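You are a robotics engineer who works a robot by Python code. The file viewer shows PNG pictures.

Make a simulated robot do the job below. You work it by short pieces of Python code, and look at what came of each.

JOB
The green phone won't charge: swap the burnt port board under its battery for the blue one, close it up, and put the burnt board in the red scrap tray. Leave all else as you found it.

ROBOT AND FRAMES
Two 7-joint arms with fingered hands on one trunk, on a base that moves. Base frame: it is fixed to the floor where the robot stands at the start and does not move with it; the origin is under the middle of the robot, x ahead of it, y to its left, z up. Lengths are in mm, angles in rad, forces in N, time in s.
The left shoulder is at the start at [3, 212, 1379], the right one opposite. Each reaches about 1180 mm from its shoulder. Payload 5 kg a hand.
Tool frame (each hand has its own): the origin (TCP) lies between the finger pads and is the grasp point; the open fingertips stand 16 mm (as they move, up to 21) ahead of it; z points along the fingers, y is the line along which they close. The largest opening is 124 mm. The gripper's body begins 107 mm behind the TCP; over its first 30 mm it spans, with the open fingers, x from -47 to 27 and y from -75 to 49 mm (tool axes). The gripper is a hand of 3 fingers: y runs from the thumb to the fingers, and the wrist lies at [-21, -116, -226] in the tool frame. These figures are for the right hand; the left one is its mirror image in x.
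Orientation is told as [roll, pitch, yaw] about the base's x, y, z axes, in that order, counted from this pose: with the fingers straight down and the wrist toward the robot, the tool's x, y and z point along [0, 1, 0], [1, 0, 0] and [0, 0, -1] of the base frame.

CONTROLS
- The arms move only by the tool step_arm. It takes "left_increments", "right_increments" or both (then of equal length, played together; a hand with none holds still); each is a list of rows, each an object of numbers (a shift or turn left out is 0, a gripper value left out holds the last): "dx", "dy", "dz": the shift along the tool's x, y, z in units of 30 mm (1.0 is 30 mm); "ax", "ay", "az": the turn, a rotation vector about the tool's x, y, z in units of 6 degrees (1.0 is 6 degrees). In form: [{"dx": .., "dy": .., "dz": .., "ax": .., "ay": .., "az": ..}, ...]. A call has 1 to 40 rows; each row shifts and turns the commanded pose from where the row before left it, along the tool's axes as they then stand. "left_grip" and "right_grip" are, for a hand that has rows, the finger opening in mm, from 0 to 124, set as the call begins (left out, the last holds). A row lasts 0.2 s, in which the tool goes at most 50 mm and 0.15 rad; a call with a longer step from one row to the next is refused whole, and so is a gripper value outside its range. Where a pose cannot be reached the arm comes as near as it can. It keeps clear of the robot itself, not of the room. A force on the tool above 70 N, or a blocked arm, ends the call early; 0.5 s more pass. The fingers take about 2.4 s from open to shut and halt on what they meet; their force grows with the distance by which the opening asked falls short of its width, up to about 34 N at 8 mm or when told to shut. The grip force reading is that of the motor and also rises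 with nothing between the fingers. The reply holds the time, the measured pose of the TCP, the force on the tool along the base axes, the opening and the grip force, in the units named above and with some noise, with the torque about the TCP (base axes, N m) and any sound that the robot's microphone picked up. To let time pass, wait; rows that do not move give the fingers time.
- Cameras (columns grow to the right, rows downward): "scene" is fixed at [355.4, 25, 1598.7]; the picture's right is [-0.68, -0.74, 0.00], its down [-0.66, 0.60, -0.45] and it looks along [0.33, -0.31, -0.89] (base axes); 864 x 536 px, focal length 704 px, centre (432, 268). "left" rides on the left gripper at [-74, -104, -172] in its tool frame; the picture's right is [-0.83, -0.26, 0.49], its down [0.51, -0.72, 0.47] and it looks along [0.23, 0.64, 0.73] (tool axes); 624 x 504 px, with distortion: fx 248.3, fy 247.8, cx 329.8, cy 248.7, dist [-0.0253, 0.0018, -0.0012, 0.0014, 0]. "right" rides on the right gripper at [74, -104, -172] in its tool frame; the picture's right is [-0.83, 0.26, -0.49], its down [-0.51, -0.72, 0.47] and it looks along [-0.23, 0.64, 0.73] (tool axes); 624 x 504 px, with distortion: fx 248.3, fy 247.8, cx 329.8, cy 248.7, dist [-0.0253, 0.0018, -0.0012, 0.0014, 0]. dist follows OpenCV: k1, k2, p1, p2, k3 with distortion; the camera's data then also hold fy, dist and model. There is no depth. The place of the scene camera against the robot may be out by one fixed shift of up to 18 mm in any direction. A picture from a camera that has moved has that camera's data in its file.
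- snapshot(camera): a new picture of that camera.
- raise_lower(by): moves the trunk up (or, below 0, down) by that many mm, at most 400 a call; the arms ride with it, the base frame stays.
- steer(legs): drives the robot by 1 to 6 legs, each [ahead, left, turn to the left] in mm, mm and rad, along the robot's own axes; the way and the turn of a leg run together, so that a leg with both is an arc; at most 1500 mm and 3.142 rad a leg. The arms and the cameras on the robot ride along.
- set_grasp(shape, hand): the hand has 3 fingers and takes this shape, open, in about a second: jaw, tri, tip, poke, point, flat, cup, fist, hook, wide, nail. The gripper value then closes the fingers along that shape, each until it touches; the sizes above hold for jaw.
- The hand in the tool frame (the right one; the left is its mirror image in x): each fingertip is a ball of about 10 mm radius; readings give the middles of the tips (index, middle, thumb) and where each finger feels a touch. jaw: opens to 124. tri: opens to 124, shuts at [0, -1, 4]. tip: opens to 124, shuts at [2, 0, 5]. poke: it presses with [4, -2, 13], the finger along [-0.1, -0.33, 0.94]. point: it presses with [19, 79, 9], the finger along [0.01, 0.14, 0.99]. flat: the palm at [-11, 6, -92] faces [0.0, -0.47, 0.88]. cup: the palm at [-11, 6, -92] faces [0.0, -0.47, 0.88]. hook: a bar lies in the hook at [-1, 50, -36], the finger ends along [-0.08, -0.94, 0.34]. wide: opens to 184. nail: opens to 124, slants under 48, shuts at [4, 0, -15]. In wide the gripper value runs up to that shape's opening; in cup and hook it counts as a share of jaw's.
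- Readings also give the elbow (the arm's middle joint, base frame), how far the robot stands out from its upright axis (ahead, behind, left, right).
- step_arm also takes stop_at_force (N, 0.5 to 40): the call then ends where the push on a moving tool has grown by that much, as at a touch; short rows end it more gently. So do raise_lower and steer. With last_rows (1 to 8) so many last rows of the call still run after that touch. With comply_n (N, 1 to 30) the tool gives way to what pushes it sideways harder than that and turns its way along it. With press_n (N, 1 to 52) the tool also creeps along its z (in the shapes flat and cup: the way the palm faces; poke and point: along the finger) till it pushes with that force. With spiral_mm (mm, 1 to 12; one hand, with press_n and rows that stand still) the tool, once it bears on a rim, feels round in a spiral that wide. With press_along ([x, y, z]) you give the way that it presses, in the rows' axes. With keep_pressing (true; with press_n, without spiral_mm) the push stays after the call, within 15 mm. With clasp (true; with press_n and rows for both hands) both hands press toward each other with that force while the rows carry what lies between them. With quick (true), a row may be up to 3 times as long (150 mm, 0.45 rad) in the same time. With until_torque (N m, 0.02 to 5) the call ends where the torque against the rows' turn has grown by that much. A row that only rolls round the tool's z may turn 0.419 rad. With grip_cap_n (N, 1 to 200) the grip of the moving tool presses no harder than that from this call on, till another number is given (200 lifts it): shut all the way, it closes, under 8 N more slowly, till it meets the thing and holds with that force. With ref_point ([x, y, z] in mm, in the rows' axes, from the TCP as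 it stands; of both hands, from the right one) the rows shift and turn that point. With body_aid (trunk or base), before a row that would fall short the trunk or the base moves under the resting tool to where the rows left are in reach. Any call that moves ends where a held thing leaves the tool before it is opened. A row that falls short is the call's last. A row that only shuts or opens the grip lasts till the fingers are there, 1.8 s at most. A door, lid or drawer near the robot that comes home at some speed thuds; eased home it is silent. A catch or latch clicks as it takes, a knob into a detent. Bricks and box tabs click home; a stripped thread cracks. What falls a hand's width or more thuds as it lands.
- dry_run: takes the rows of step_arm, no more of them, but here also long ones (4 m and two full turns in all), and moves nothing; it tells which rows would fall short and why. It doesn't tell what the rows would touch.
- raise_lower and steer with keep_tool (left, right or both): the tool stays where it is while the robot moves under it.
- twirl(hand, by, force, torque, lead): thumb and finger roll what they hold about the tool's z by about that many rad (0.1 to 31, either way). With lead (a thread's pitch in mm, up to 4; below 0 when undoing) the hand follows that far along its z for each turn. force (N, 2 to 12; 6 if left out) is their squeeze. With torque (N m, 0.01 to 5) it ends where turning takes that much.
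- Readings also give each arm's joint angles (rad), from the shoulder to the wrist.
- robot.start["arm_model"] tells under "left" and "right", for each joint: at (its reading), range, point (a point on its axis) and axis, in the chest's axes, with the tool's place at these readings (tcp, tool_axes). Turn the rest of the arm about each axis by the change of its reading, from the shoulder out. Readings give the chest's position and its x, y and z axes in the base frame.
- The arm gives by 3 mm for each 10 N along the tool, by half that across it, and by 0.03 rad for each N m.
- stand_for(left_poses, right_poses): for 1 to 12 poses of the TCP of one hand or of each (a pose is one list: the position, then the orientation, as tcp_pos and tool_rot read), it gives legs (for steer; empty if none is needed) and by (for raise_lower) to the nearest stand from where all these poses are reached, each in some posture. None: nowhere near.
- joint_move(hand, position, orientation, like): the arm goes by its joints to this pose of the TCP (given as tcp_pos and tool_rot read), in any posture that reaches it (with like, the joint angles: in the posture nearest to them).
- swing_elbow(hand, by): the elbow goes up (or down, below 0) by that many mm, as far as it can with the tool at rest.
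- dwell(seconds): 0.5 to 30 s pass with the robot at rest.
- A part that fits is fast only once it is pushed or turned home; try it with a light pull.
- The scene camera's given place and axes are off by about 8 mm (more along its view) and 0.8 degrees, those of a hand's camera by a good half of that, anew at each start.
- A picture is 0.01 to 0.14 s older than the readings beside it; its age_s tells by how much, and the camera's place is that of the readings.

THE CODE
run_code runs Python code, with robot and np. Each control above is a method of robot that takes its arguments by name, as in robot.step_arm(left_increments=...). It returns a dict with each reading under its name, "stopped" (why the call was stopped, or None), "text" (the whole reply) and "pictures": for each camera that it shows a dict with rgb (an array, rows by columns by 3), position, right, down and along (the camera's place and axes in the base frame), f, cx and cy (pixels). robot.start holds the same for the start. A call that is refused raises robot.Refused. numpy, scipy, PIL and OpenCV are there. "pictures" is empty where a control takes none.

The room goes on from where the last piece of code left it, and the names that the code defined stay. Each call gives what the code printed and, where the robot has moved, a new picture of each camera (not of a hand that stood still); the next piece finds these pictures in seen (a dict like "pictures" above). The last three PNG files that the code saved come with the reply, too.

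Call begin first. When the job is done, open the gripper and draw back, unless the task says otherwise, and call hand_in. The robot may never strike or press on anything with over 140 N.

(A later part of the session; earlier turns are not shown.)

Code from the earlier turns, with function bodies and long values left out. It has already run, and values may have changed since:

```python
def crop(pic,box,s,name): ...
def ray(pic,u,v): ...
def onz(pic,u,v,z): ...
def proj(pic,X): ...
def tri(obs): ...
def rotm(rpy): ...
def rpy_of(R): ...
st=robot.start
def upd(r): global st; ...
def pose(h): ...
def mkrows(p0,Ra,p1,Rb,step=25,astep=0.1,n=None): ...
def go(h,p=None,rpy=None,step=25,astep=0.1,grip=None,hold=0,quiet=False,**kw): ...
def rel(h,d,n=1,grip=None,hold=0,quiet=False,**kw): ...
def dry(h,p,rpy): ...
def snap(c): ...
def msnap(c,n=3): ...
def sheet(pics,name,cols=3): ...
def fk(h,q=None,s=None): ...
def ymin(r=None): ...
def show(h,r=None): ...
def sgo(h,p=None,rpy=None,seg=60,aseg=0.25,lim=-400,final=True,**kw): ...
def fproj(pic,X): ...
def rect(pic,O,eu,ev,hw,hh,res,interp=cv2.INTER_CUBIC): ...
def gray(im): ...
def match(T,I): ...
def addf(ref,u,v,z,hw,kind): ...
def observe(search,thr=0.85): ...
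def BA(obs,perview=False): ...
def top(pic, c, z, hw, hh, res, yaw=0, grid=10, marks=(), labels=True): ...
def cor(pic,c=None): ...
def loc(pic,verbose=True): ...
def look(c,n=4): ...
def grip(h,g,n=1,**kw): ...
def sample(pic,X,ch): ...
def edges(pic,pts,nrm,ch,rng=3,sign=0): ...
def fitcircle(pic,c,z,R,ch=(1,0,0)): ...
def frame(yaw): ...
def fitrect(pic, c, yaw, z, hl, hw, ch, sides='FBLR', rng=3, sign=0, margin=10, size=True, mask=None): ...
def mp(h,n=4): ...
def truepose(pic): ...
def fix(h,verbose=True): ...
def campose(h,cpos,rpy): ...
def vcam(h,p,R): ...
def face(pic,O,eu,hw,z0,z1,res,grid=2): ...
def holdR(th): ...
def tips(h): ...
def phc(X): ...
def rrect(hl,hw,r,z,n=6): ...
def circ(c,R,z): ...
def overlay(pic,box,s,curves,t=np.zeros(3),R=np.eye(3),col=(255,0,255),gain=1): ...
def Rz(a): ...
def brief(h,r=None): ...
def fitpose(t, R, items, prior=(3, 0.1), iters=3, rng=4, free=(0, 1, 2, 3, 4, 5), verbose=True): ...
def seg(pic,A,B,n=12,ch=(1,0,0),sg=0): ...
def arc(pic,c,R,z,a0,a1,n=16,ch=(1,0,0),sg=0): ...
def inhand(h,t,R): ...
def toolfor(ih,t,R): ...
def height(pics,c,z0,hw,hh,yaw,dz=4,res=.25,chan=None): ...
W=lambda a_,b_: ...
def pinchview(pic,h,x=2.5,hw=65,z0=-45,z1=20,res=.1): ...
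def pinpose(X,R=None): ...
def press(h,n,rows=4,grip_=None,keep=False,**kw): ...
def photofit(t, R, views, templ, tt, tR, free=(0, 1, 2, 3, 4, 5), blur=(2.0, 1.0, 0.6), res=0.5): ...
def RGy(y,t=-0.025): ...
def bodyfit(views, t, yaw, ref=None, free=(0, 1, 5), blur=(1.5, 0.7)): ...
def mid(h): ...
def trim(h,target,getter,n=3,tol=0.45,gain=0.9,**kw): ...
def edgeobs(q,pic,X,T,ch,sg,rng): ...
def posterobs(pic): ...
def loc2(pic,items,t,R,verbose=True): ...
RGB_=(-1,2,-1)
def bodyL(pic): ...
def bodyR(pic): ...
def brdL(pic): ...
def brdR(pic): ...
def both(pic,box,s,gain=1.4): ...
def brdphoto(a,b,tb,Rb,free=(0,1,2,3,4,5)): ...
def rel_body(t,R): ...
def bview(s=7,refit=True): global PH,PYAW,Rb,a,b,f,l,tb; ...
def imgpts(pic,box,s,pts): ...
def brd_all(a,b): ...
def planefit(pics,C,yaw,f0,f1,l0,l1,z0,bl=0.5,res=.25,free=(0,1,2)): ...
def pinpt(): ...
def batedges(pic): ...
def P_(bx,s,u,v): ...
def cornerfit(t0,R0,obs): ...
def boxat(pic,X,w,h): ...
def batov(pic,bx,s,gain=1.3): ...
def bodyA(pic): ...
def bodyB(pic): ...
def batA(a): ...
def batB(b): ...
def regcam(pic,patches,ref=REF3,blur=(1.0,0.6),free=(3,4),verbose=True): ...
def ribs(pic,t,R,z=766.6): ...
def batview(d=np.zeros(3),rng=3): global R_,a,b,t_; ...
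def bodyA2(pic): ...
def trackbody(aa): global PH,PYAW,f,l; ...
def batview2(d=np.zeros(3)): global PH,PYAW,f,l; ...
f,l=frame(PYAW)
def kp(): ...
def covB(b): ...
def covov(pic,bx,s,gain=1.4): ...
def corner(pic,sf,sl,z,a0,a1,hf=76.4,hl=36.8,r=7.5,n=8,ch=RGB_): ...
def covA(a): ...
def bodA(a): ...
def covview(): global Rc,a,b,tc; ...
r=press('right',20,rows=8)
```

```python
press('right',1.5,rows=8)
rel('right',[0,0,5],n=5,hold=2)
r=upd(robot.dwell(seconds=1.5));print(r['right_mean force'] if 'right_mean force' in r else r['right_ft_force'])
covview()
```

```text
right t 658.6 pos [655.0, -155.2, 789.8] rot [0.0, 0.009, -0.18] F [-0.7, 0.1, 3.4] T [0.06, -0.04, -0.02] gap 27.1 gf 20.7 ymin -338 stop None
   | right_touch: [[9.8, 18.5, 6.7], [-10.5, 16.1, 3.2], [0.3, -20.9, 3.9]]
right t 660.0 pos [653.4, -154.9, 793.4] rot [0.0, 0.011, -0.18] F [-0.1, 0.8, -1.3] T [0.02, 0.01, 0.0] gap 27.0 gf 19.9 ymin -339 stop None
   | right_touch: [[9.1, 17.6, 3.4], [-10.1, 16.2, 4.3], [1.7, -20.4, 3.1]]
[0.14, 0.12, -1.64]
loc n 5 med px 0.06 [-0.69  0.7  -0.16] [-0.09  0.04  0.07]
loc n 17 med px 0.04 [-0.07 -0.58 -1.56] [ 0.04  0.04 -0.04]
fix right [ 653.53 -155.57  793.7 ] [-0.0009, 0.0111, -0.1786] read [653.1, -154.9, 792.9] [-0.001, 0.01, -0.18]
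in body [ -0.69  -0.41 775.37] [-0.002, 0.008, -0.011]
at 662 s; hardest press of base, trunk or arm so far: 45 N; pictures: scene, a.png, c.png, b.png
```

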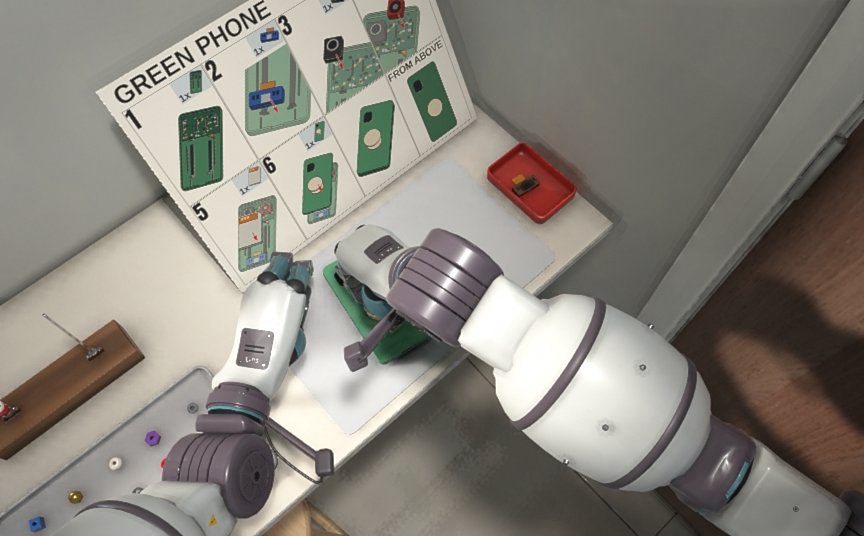

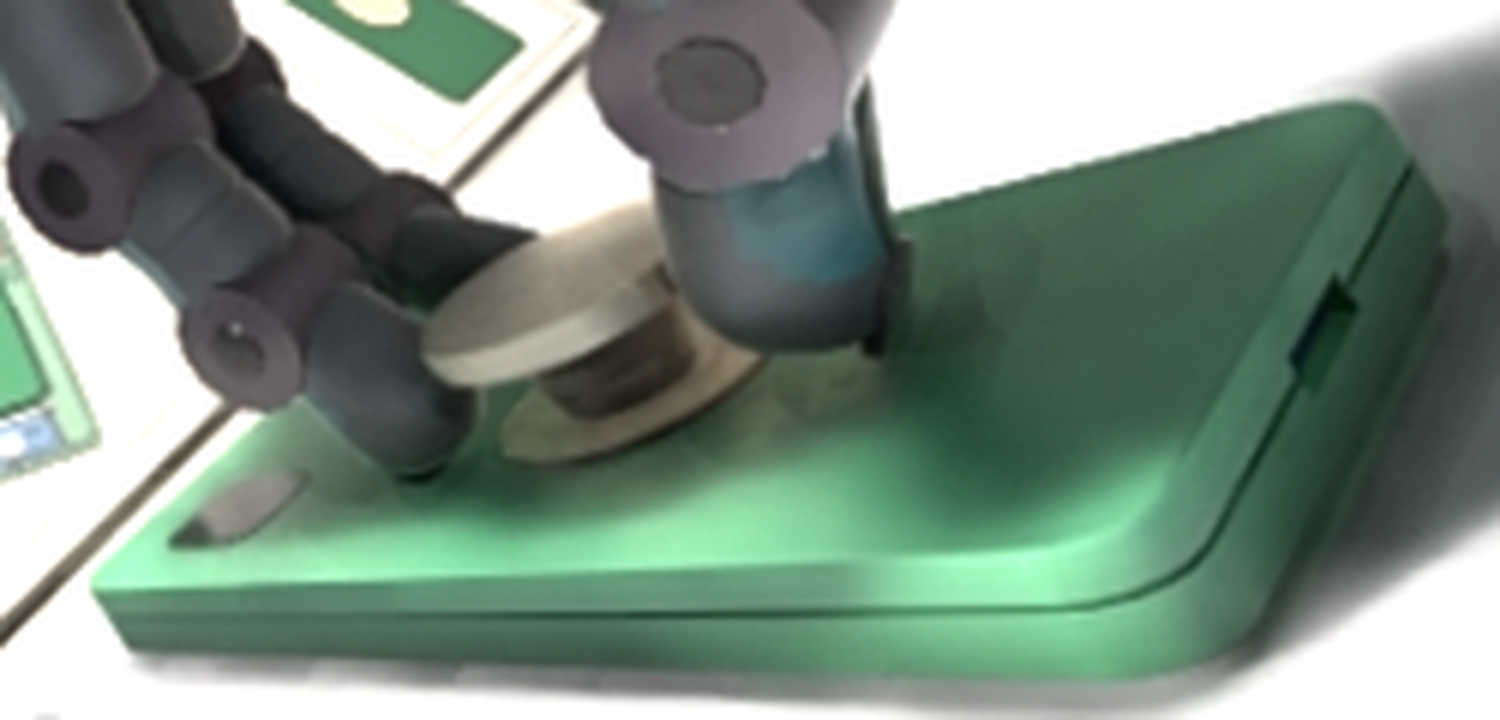

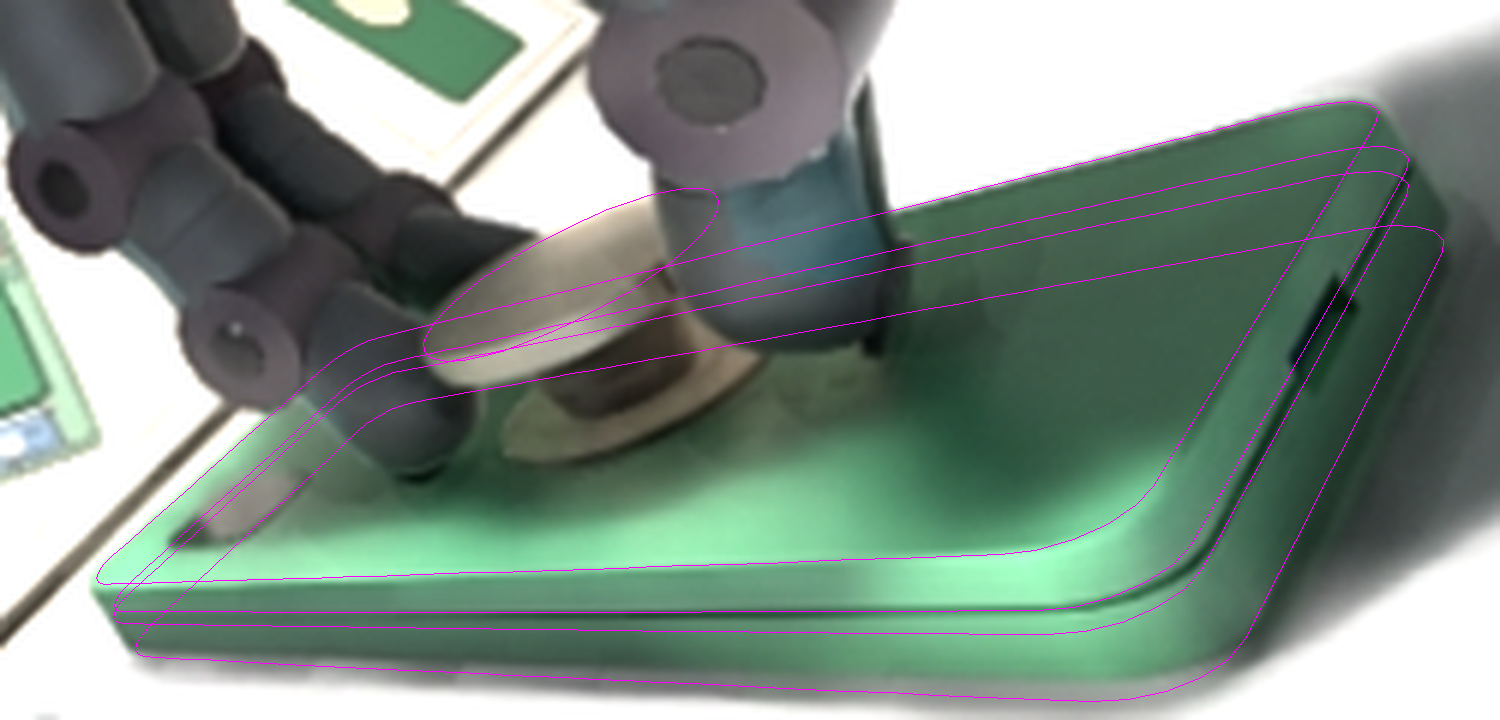

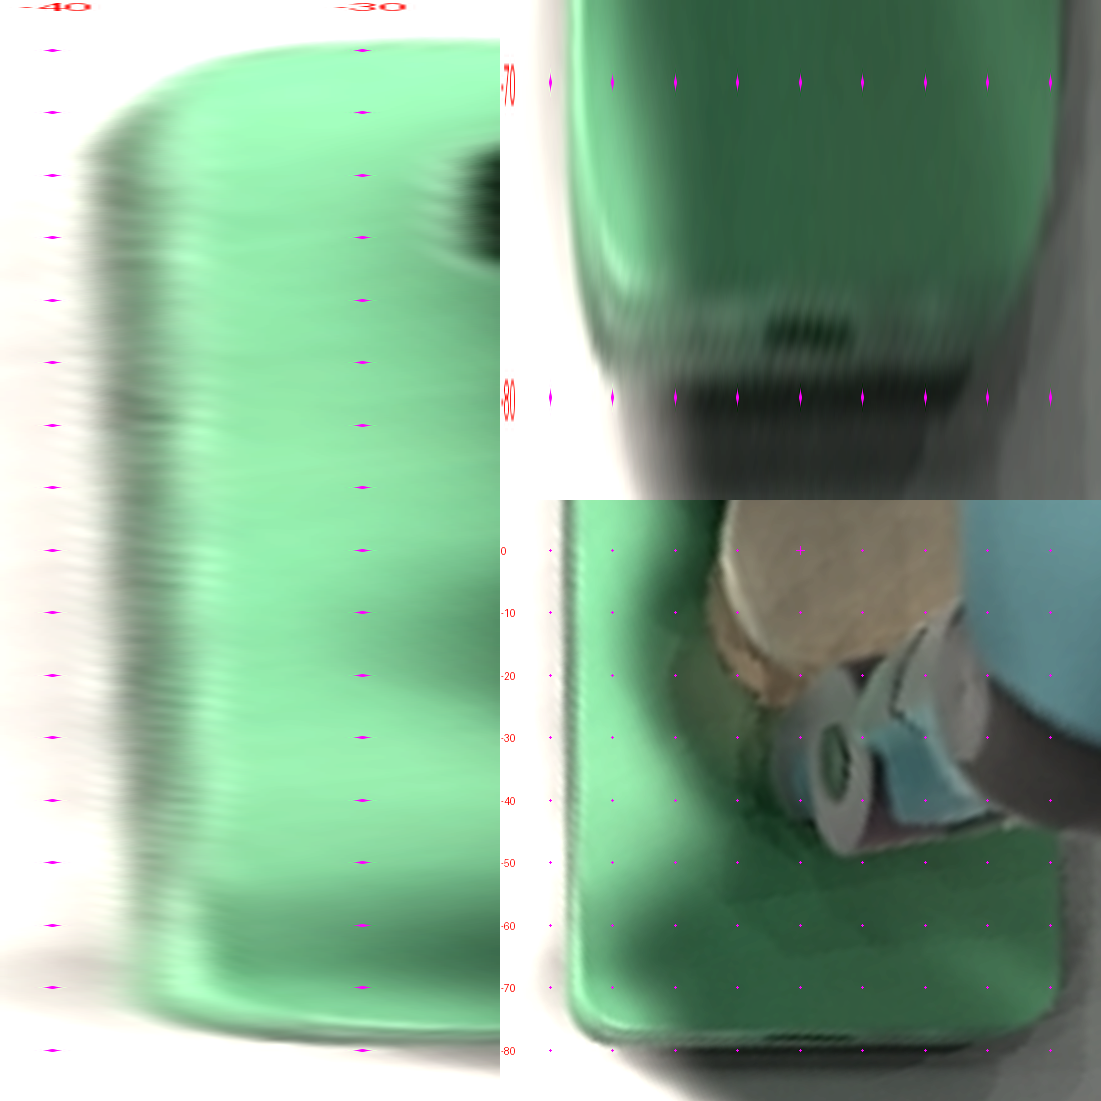

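```python
rel('right',[0,0,2],n=2,hold=0,quiet=True)
p,R=pose('right');yc=-0.198
C=np.array([666.4,-158.3,p[2]]);dy=-0.257-yc
go('right',np.array([658.4,-160,p[2]])+Rz(dy)@(p-C),Rz(dy)@R,step=1.5,astep=0.01,hold=2)
rel('right',[0,0,-7],n=7,hold=1,stop_at_force=3.5)
press('right',3,rows=6)
press('right',1,rows=5)
r=upd(robot.dwell(seconds=0.6));print(r['right_mean force'] if 'right_mean force' in r else r['right_ft_force'])
grip('right',42,n=4,grip_cap_n=30);show('right')
grip('right',54,n=2);show('right')
rel('right',[0,0,12],n=4,hold=0)
rel('right',[0,0,50],n=3,hold=1)
a=look('left',6);crop(np.clip(a['rgb']*1.5,0,255).astype(np.uint8),(355,215,624,350),5.5,'a.png')
```

```text
right t 663.8 pos [646.4, -156.2, 793.9] rot [0.001, 0.013, -0.236] F [0.4, 0.0, -1.6] T [0.0, 0.03, 0.01] gap 27.0 gf 20.6 ymin -331 stop None
   | right_touch: [[8.7, 17.1, 4.1], [-10.2, 16.5, 4.4], [1.2, -19.9, 2.6]]
right t 666.0 pos [645.5, -155.9, 790.4] rot [0.004, 0.01, -0.237] F [0.5, 0.3, 0.3] T [0.0, -0.08, -0.04] gap 27.0 gf 20.1 ymin -330 stop stopped in row 8 (right hand): the force on the tool changed by as much as was asked; the commanded pose now lies on the row's line, as far along as the tool got
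   | right_touch: [[9.3, 17.6, 7.5], [-10.1, 15.7, 3.3], [0.6, -19.6, 3.4]]
right t 667.4 pos [648.5, -156.9, 790.8] rot [0.004, 0.008, -0.237] F [0.1, 0.1, 2.4] T [0.01, -0.06, 0.0] gap 27.0 gf 19.9 ymin -329 stop None
   | right_touch: [[9.4, 18.4, 6.5], [-9.9, 16.7, 4.2], [2.0, -21.4, 4.3]]
right t 668.6 pos [648.5, -156.9, 790.8] rot [0.004, 0.008, -0.237] F [0.8, 0.0, -0.1] T [0.02, -0.04, 0.02] gap 27.0 gf 19.5 ymin -329 stop None
   | right_touch: [[10.7, 17.9, 5.7], [-9.6, 16.5, 3.9], [0.4, -21.5, 2.7]]
[-0.17, 0.31, -0.42]
right t 672.1 pos [648.3, -156.8, 791.2] rot [0.004, 0.002, -0.239] F [1.4, -1.5, 3.0] T [0.01, -0.07, -0.06] gap 42.3 gf 0.0 ymin -329 stop None
   | right_touch: [[16.8, 32.3, 16.1], -, [5.0, -36.5, 15.8]]
right t 673.4 pos [648.8, -156.7, 790.8] rot [0.004, 0.004, -0.239] F [-0.1, 0.3, 3.5] T [0.03, -0.16, -0.01] gap 48.7 gf 0.0 ymin -329 stop None
   | right_touch: [[18.3, 35.8, 16.8], -, [1.0, -18.7, 1.6]]
right t 674.6 pos [647.3, -155.7, 801.0] rot [0.002, 0.006, -0.24] F [-1.1, 0.2, -0.7] T [-0.03, 0.01, 0.0] gap 54.8 gf 0.2 ymin -330 stop None
right t 675.8 pos [646.6, -157.2, 851.7] rot [0.002, 0.006, -0.238] F [-0.1, -0.2, 0.3] T [-0.01, -0.01, -0.01] gap 54.8 gf 0.0 ymin -337 stop None
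loc n 5 med px 0.02 [0.65 0.13 0.23] [-0.11  0.1  -0.02]
at 676 s; hardest press of base, trunk or arm so far: 45 N; pictures: scene, right, a.png
```

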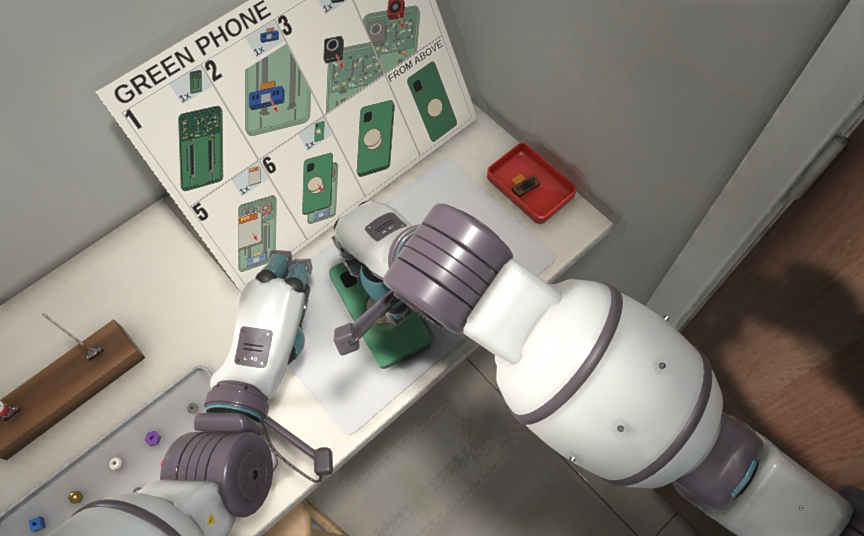

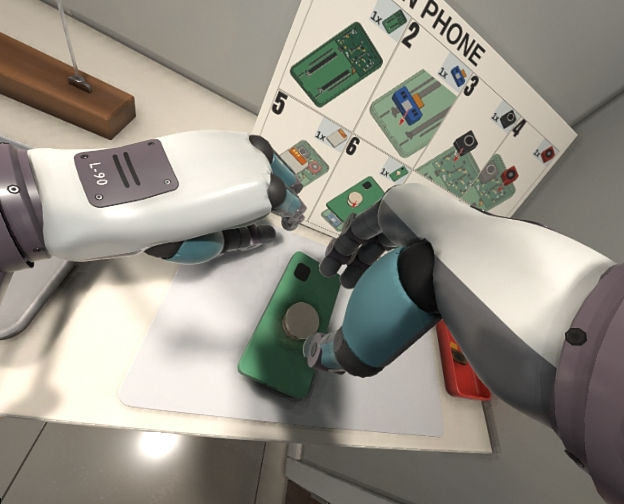

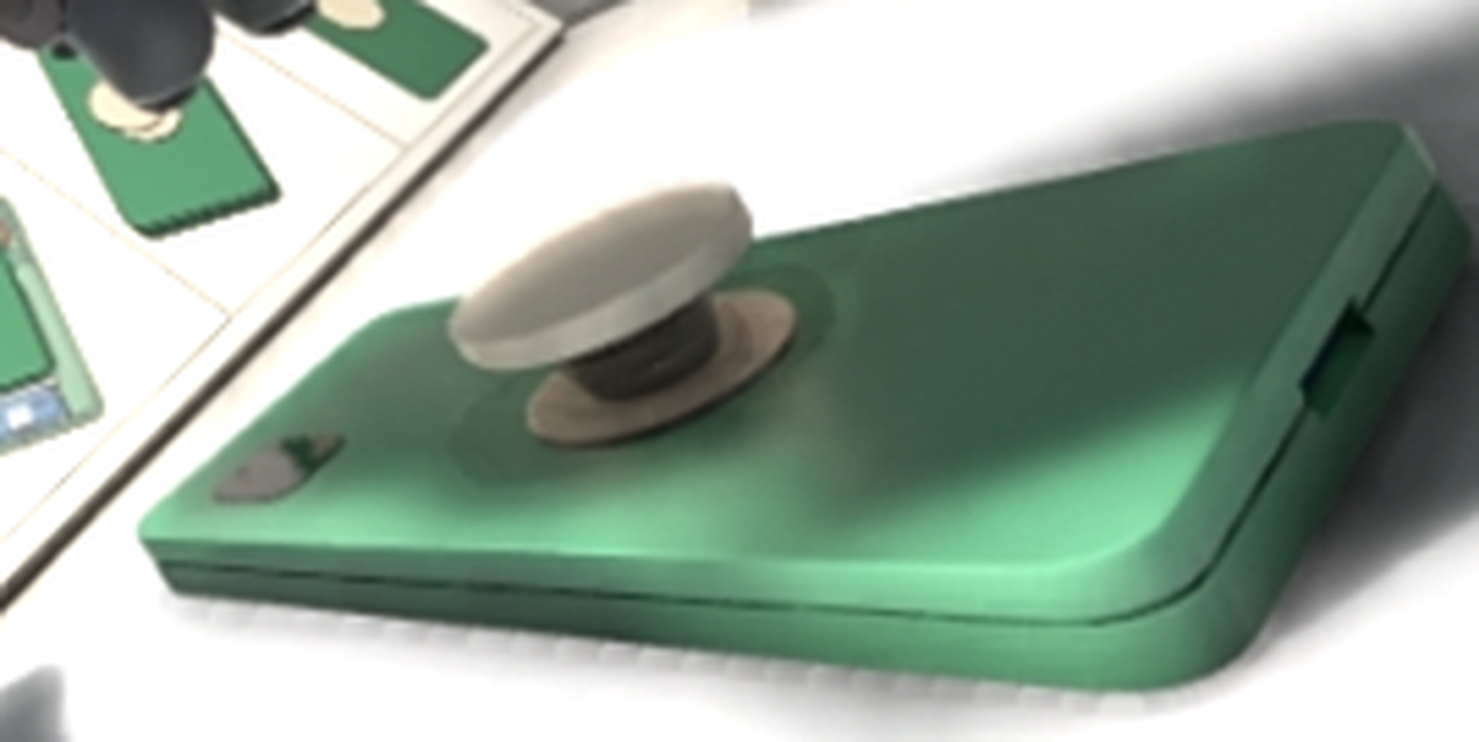

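```python
rel('left',[-15,25,50],n=3,quiet=True)
go('left',[600,110,930],step=25,hold=1)
sgo('right',[690,-345,835],RGy(0.0));upd(robot.dwell(seconds=0.5))
v=look('right',6)
print(fitrect(v,(656,-163),-0.26,773.5,76.4,36.8,RGB_,sides='FL',size=False,rng=6))
crop(np.clip(v['rgb']*1.3,0,255).astype(np.uint8),(0,180,230,400),5,'a.png')
crop(np.clip(v['rgb']*1.5,0,255).astype(np.uint8),(290,330,440,504),5,'b.png')
```

```text
left t 680.3 pos [599.2, 109.6, 929.8] rot [0.055, -0.858, -0.929] F [0.3, -0.3, -0.4] T [0.01, 0.01, -0.03] gap 7.0 gf 0.1 ymin -337 stop None
tuck -378 [131.5, -271.8, 951.7]
right t 685.5 pos [690.3, -345.4, 836.1] rot [-0.004, -0.029, 0.003] F [-0.6, 0.4, 0.0] T [-0.01, -0.02, -0.05] gap 54.8 gf 0.2 ymin -431 stop None
loc n 19 med px 0.05 [-0.13  0.74 -0.72] [-0.02  0.04  0.02]
(array([ 658.55, -163.89]), np.float64(-0.2564), np.float64(76.4), np.float64(36.8), 'mad 0.29')
at 686 s; hardest press of base, trunk or arm so far: 45 N; pictures: scene, right, left, a.png, b.png
```

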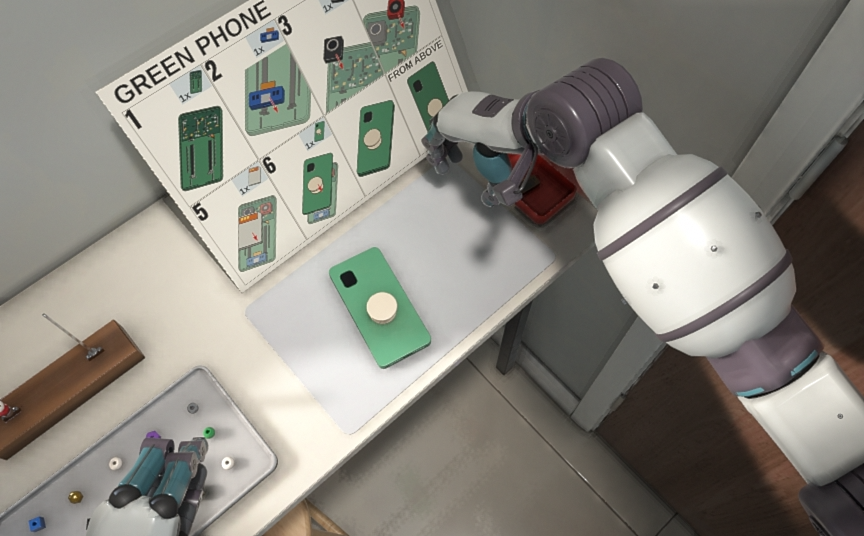

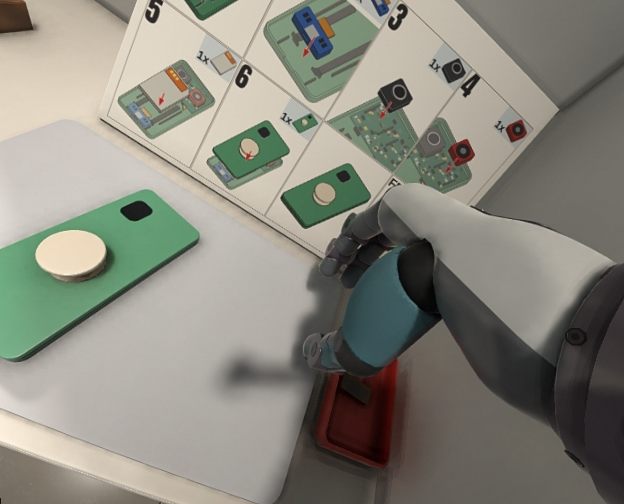

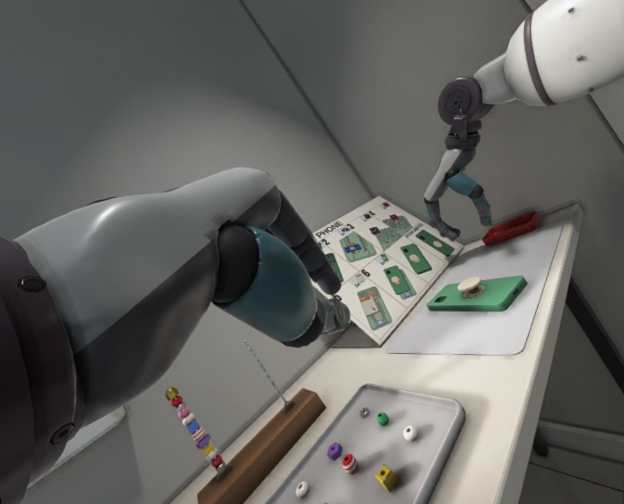

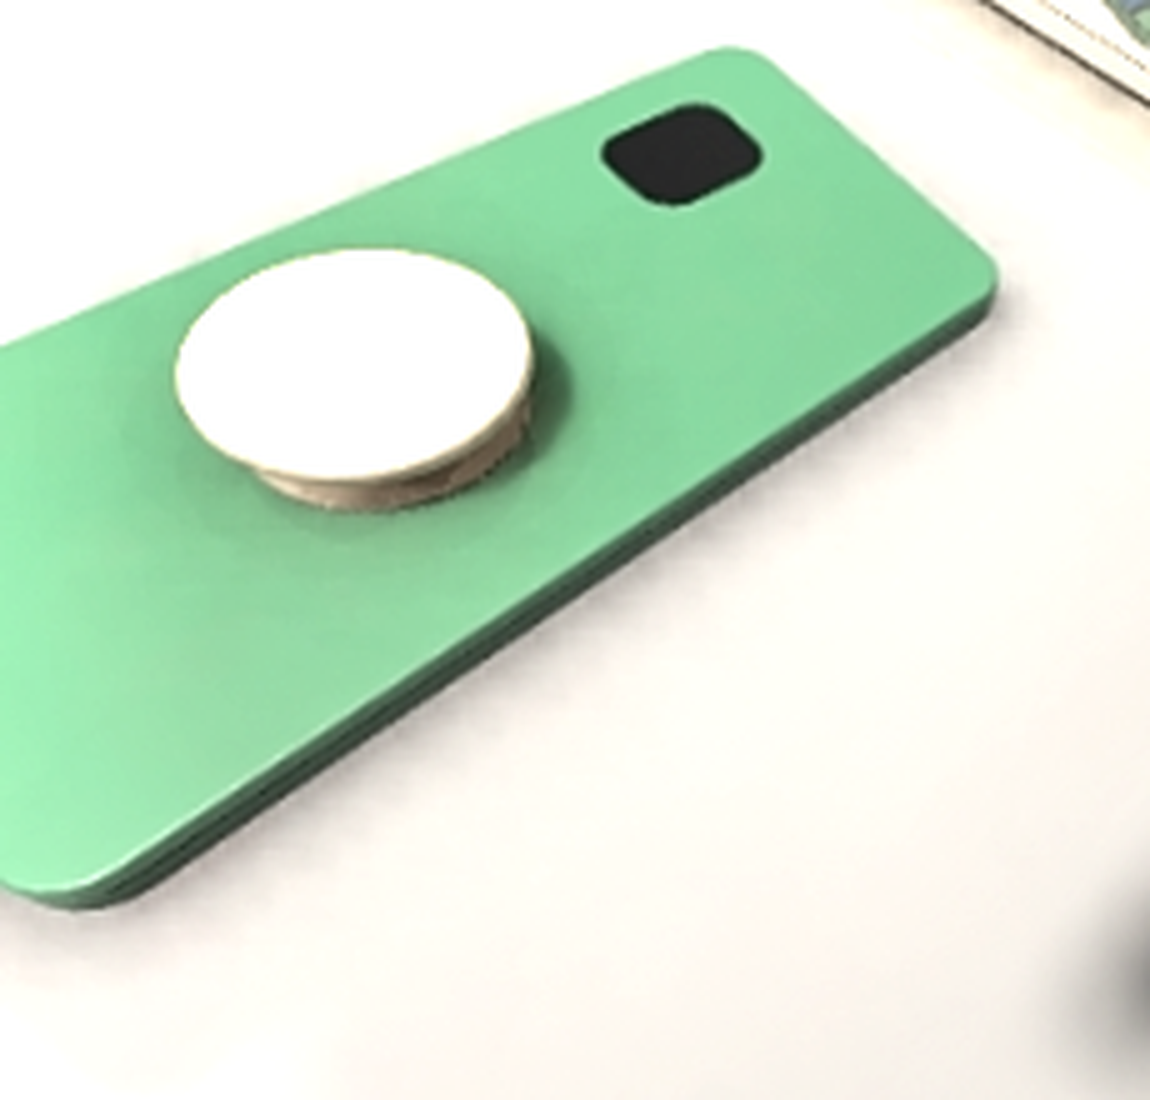

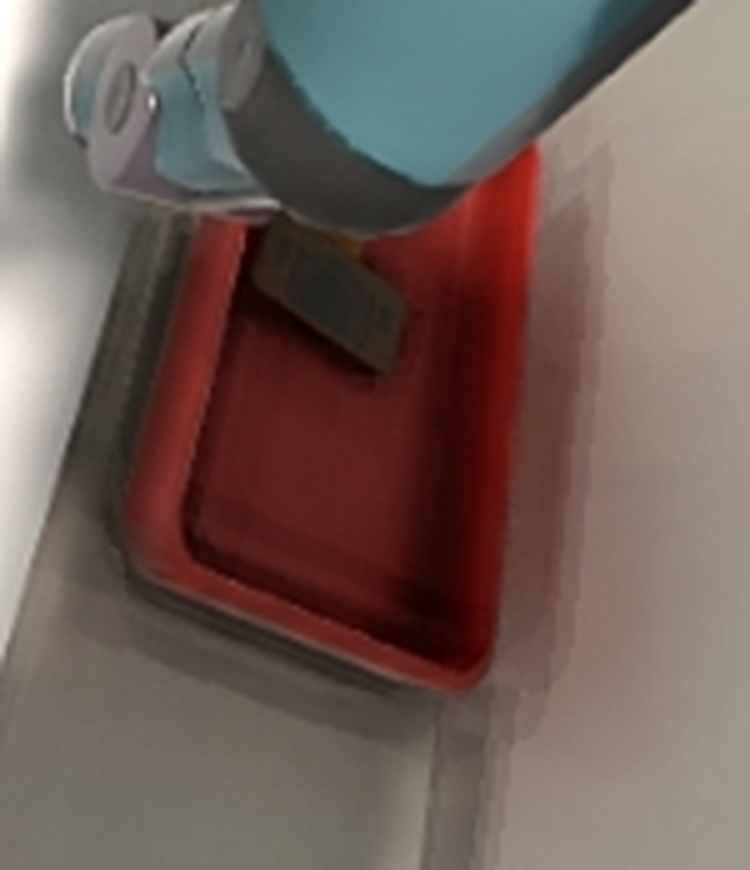

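```python
sgo('right',[620,-230,920],RGy(-0.1))
sgo('right',[500,-170,980],RGy(-0.1))
go('left',[520,230,1010],[0.0,-0.5,-0.5],step=25,astep=0.08,hold=1)
upd(robot.step_arm(left_increments=[{}]*3,right_increments=[{}]*3,left_grip=100,right_grip=100));show('left');show('right')
upd(robot.dwell(seconds=1.0))
s1=msnap('scene',3);s0=robot.start['pictures']['scene']
sheet([s0,s1],'a.png',1)
```

```text
right t 690.1 pos [618.6, -230.7, 919.7] rot [-0.009, -0.028, -0.102] F [-0.3, -0.3, -0.2] T [0.06, 0.04, 0.01] gap 54.8 gf 0.1 ymin -329 stop None
right t 693.3 pos [500.5, -169.4, 979.7] rot [-0.001, -0.023, -0.1] F [0.5, 0.8, 0.4] T [0.0, 0.01, 0.02] gap 54.9 gf 0.1 ymin -311 stop None
left t 696.0 pos [521.8, 231.6, 1007.7] rot [0.005, -0.496, -0.505] F [-0.1, -0.9, 0.5] T [0.02, 0.01, 0.03] gap 7.0 gf 0.0 ymin -311 stop None
left t 698.3 pos [521.8, 231.6, 1007.6] rot [0.005, -0.496, -0.505] F [0.3, 1.0, 0.0] T [-0.01, -0.01, -0.01] gap 100.3 gf 0.0 ymin -311 stop None
right t 698.3 pos [500.4, -169.5, 979.7] rot [-0.001, -0.023, -0.1] F [-0.2, -0.4, -0.6] T [0.01, -0.01, -0.01] gap 99.1 gf 0.1 ymin -311 stop None
at 699 s; hardest press of base, trunk or arm so far: 45 N; pictures: scene, right, left, a.png
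```

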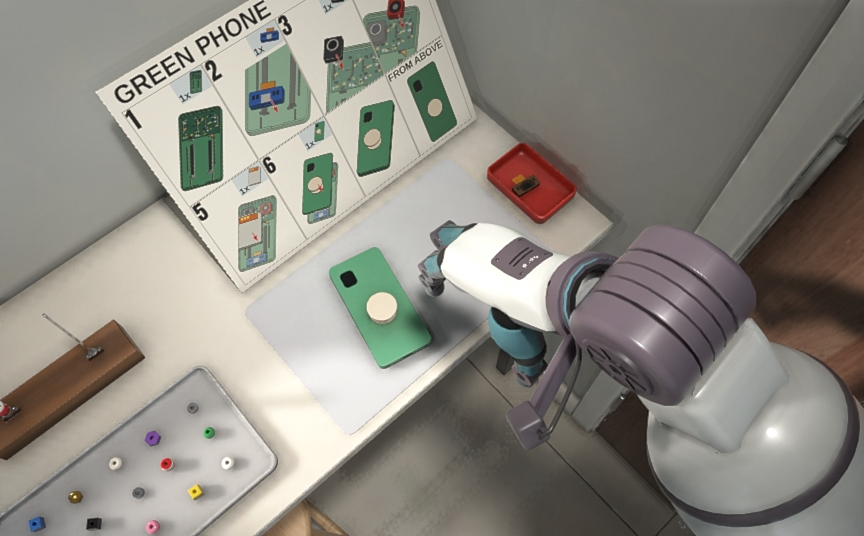

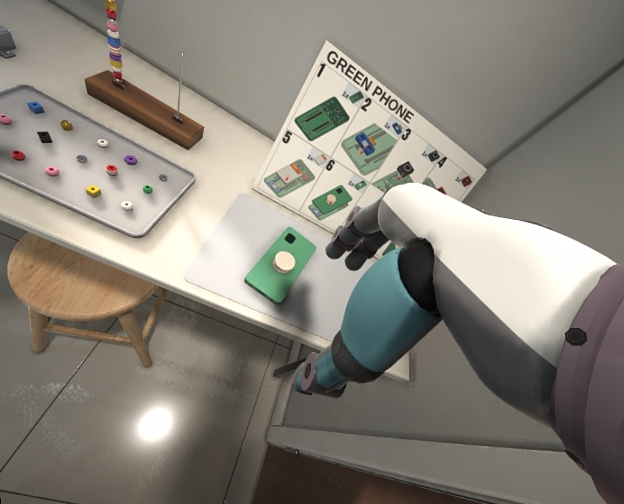

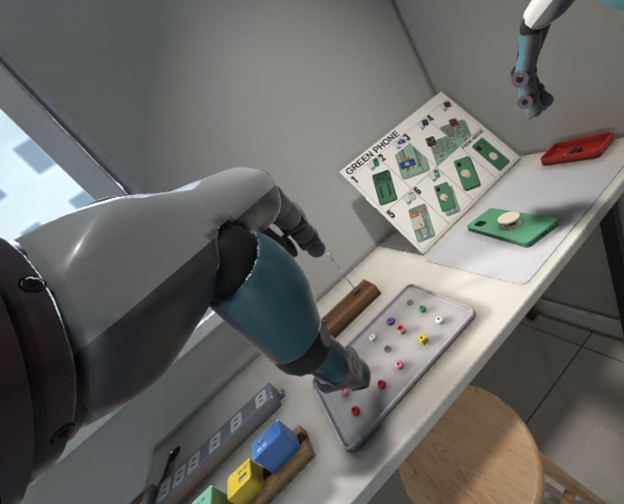

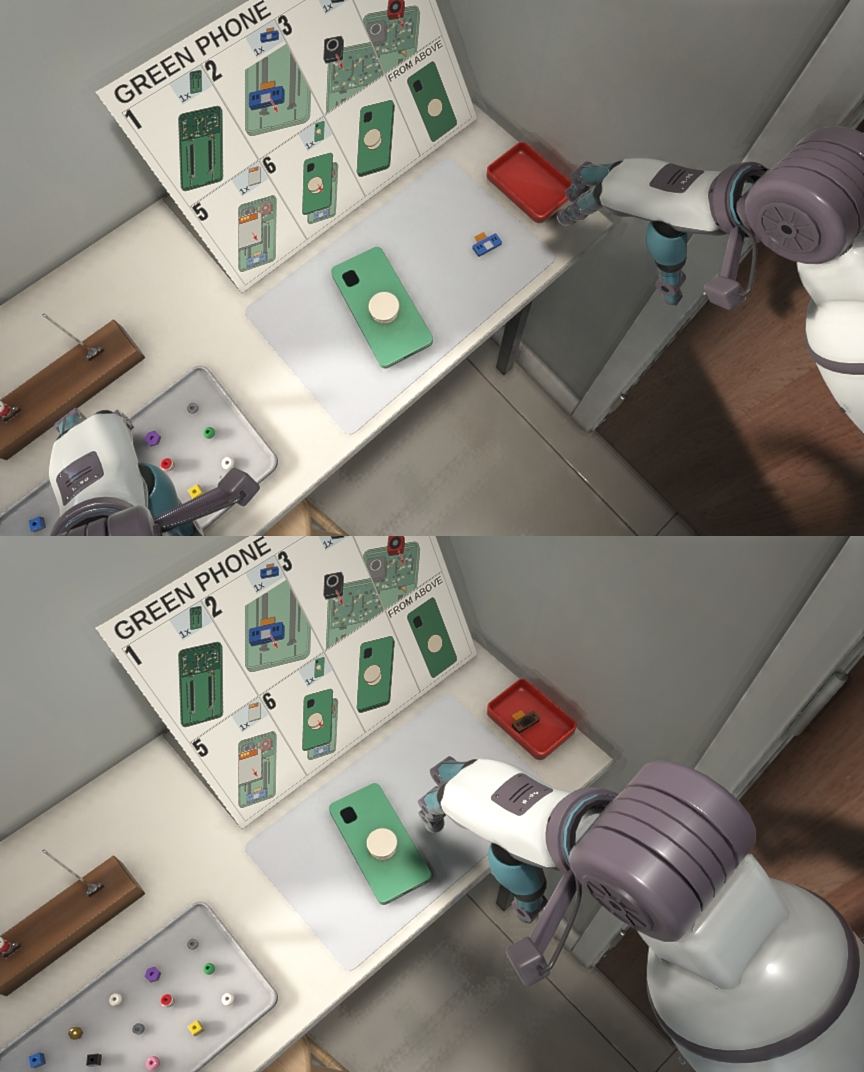

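Request:
hand_in()

```text
Handed in.
```

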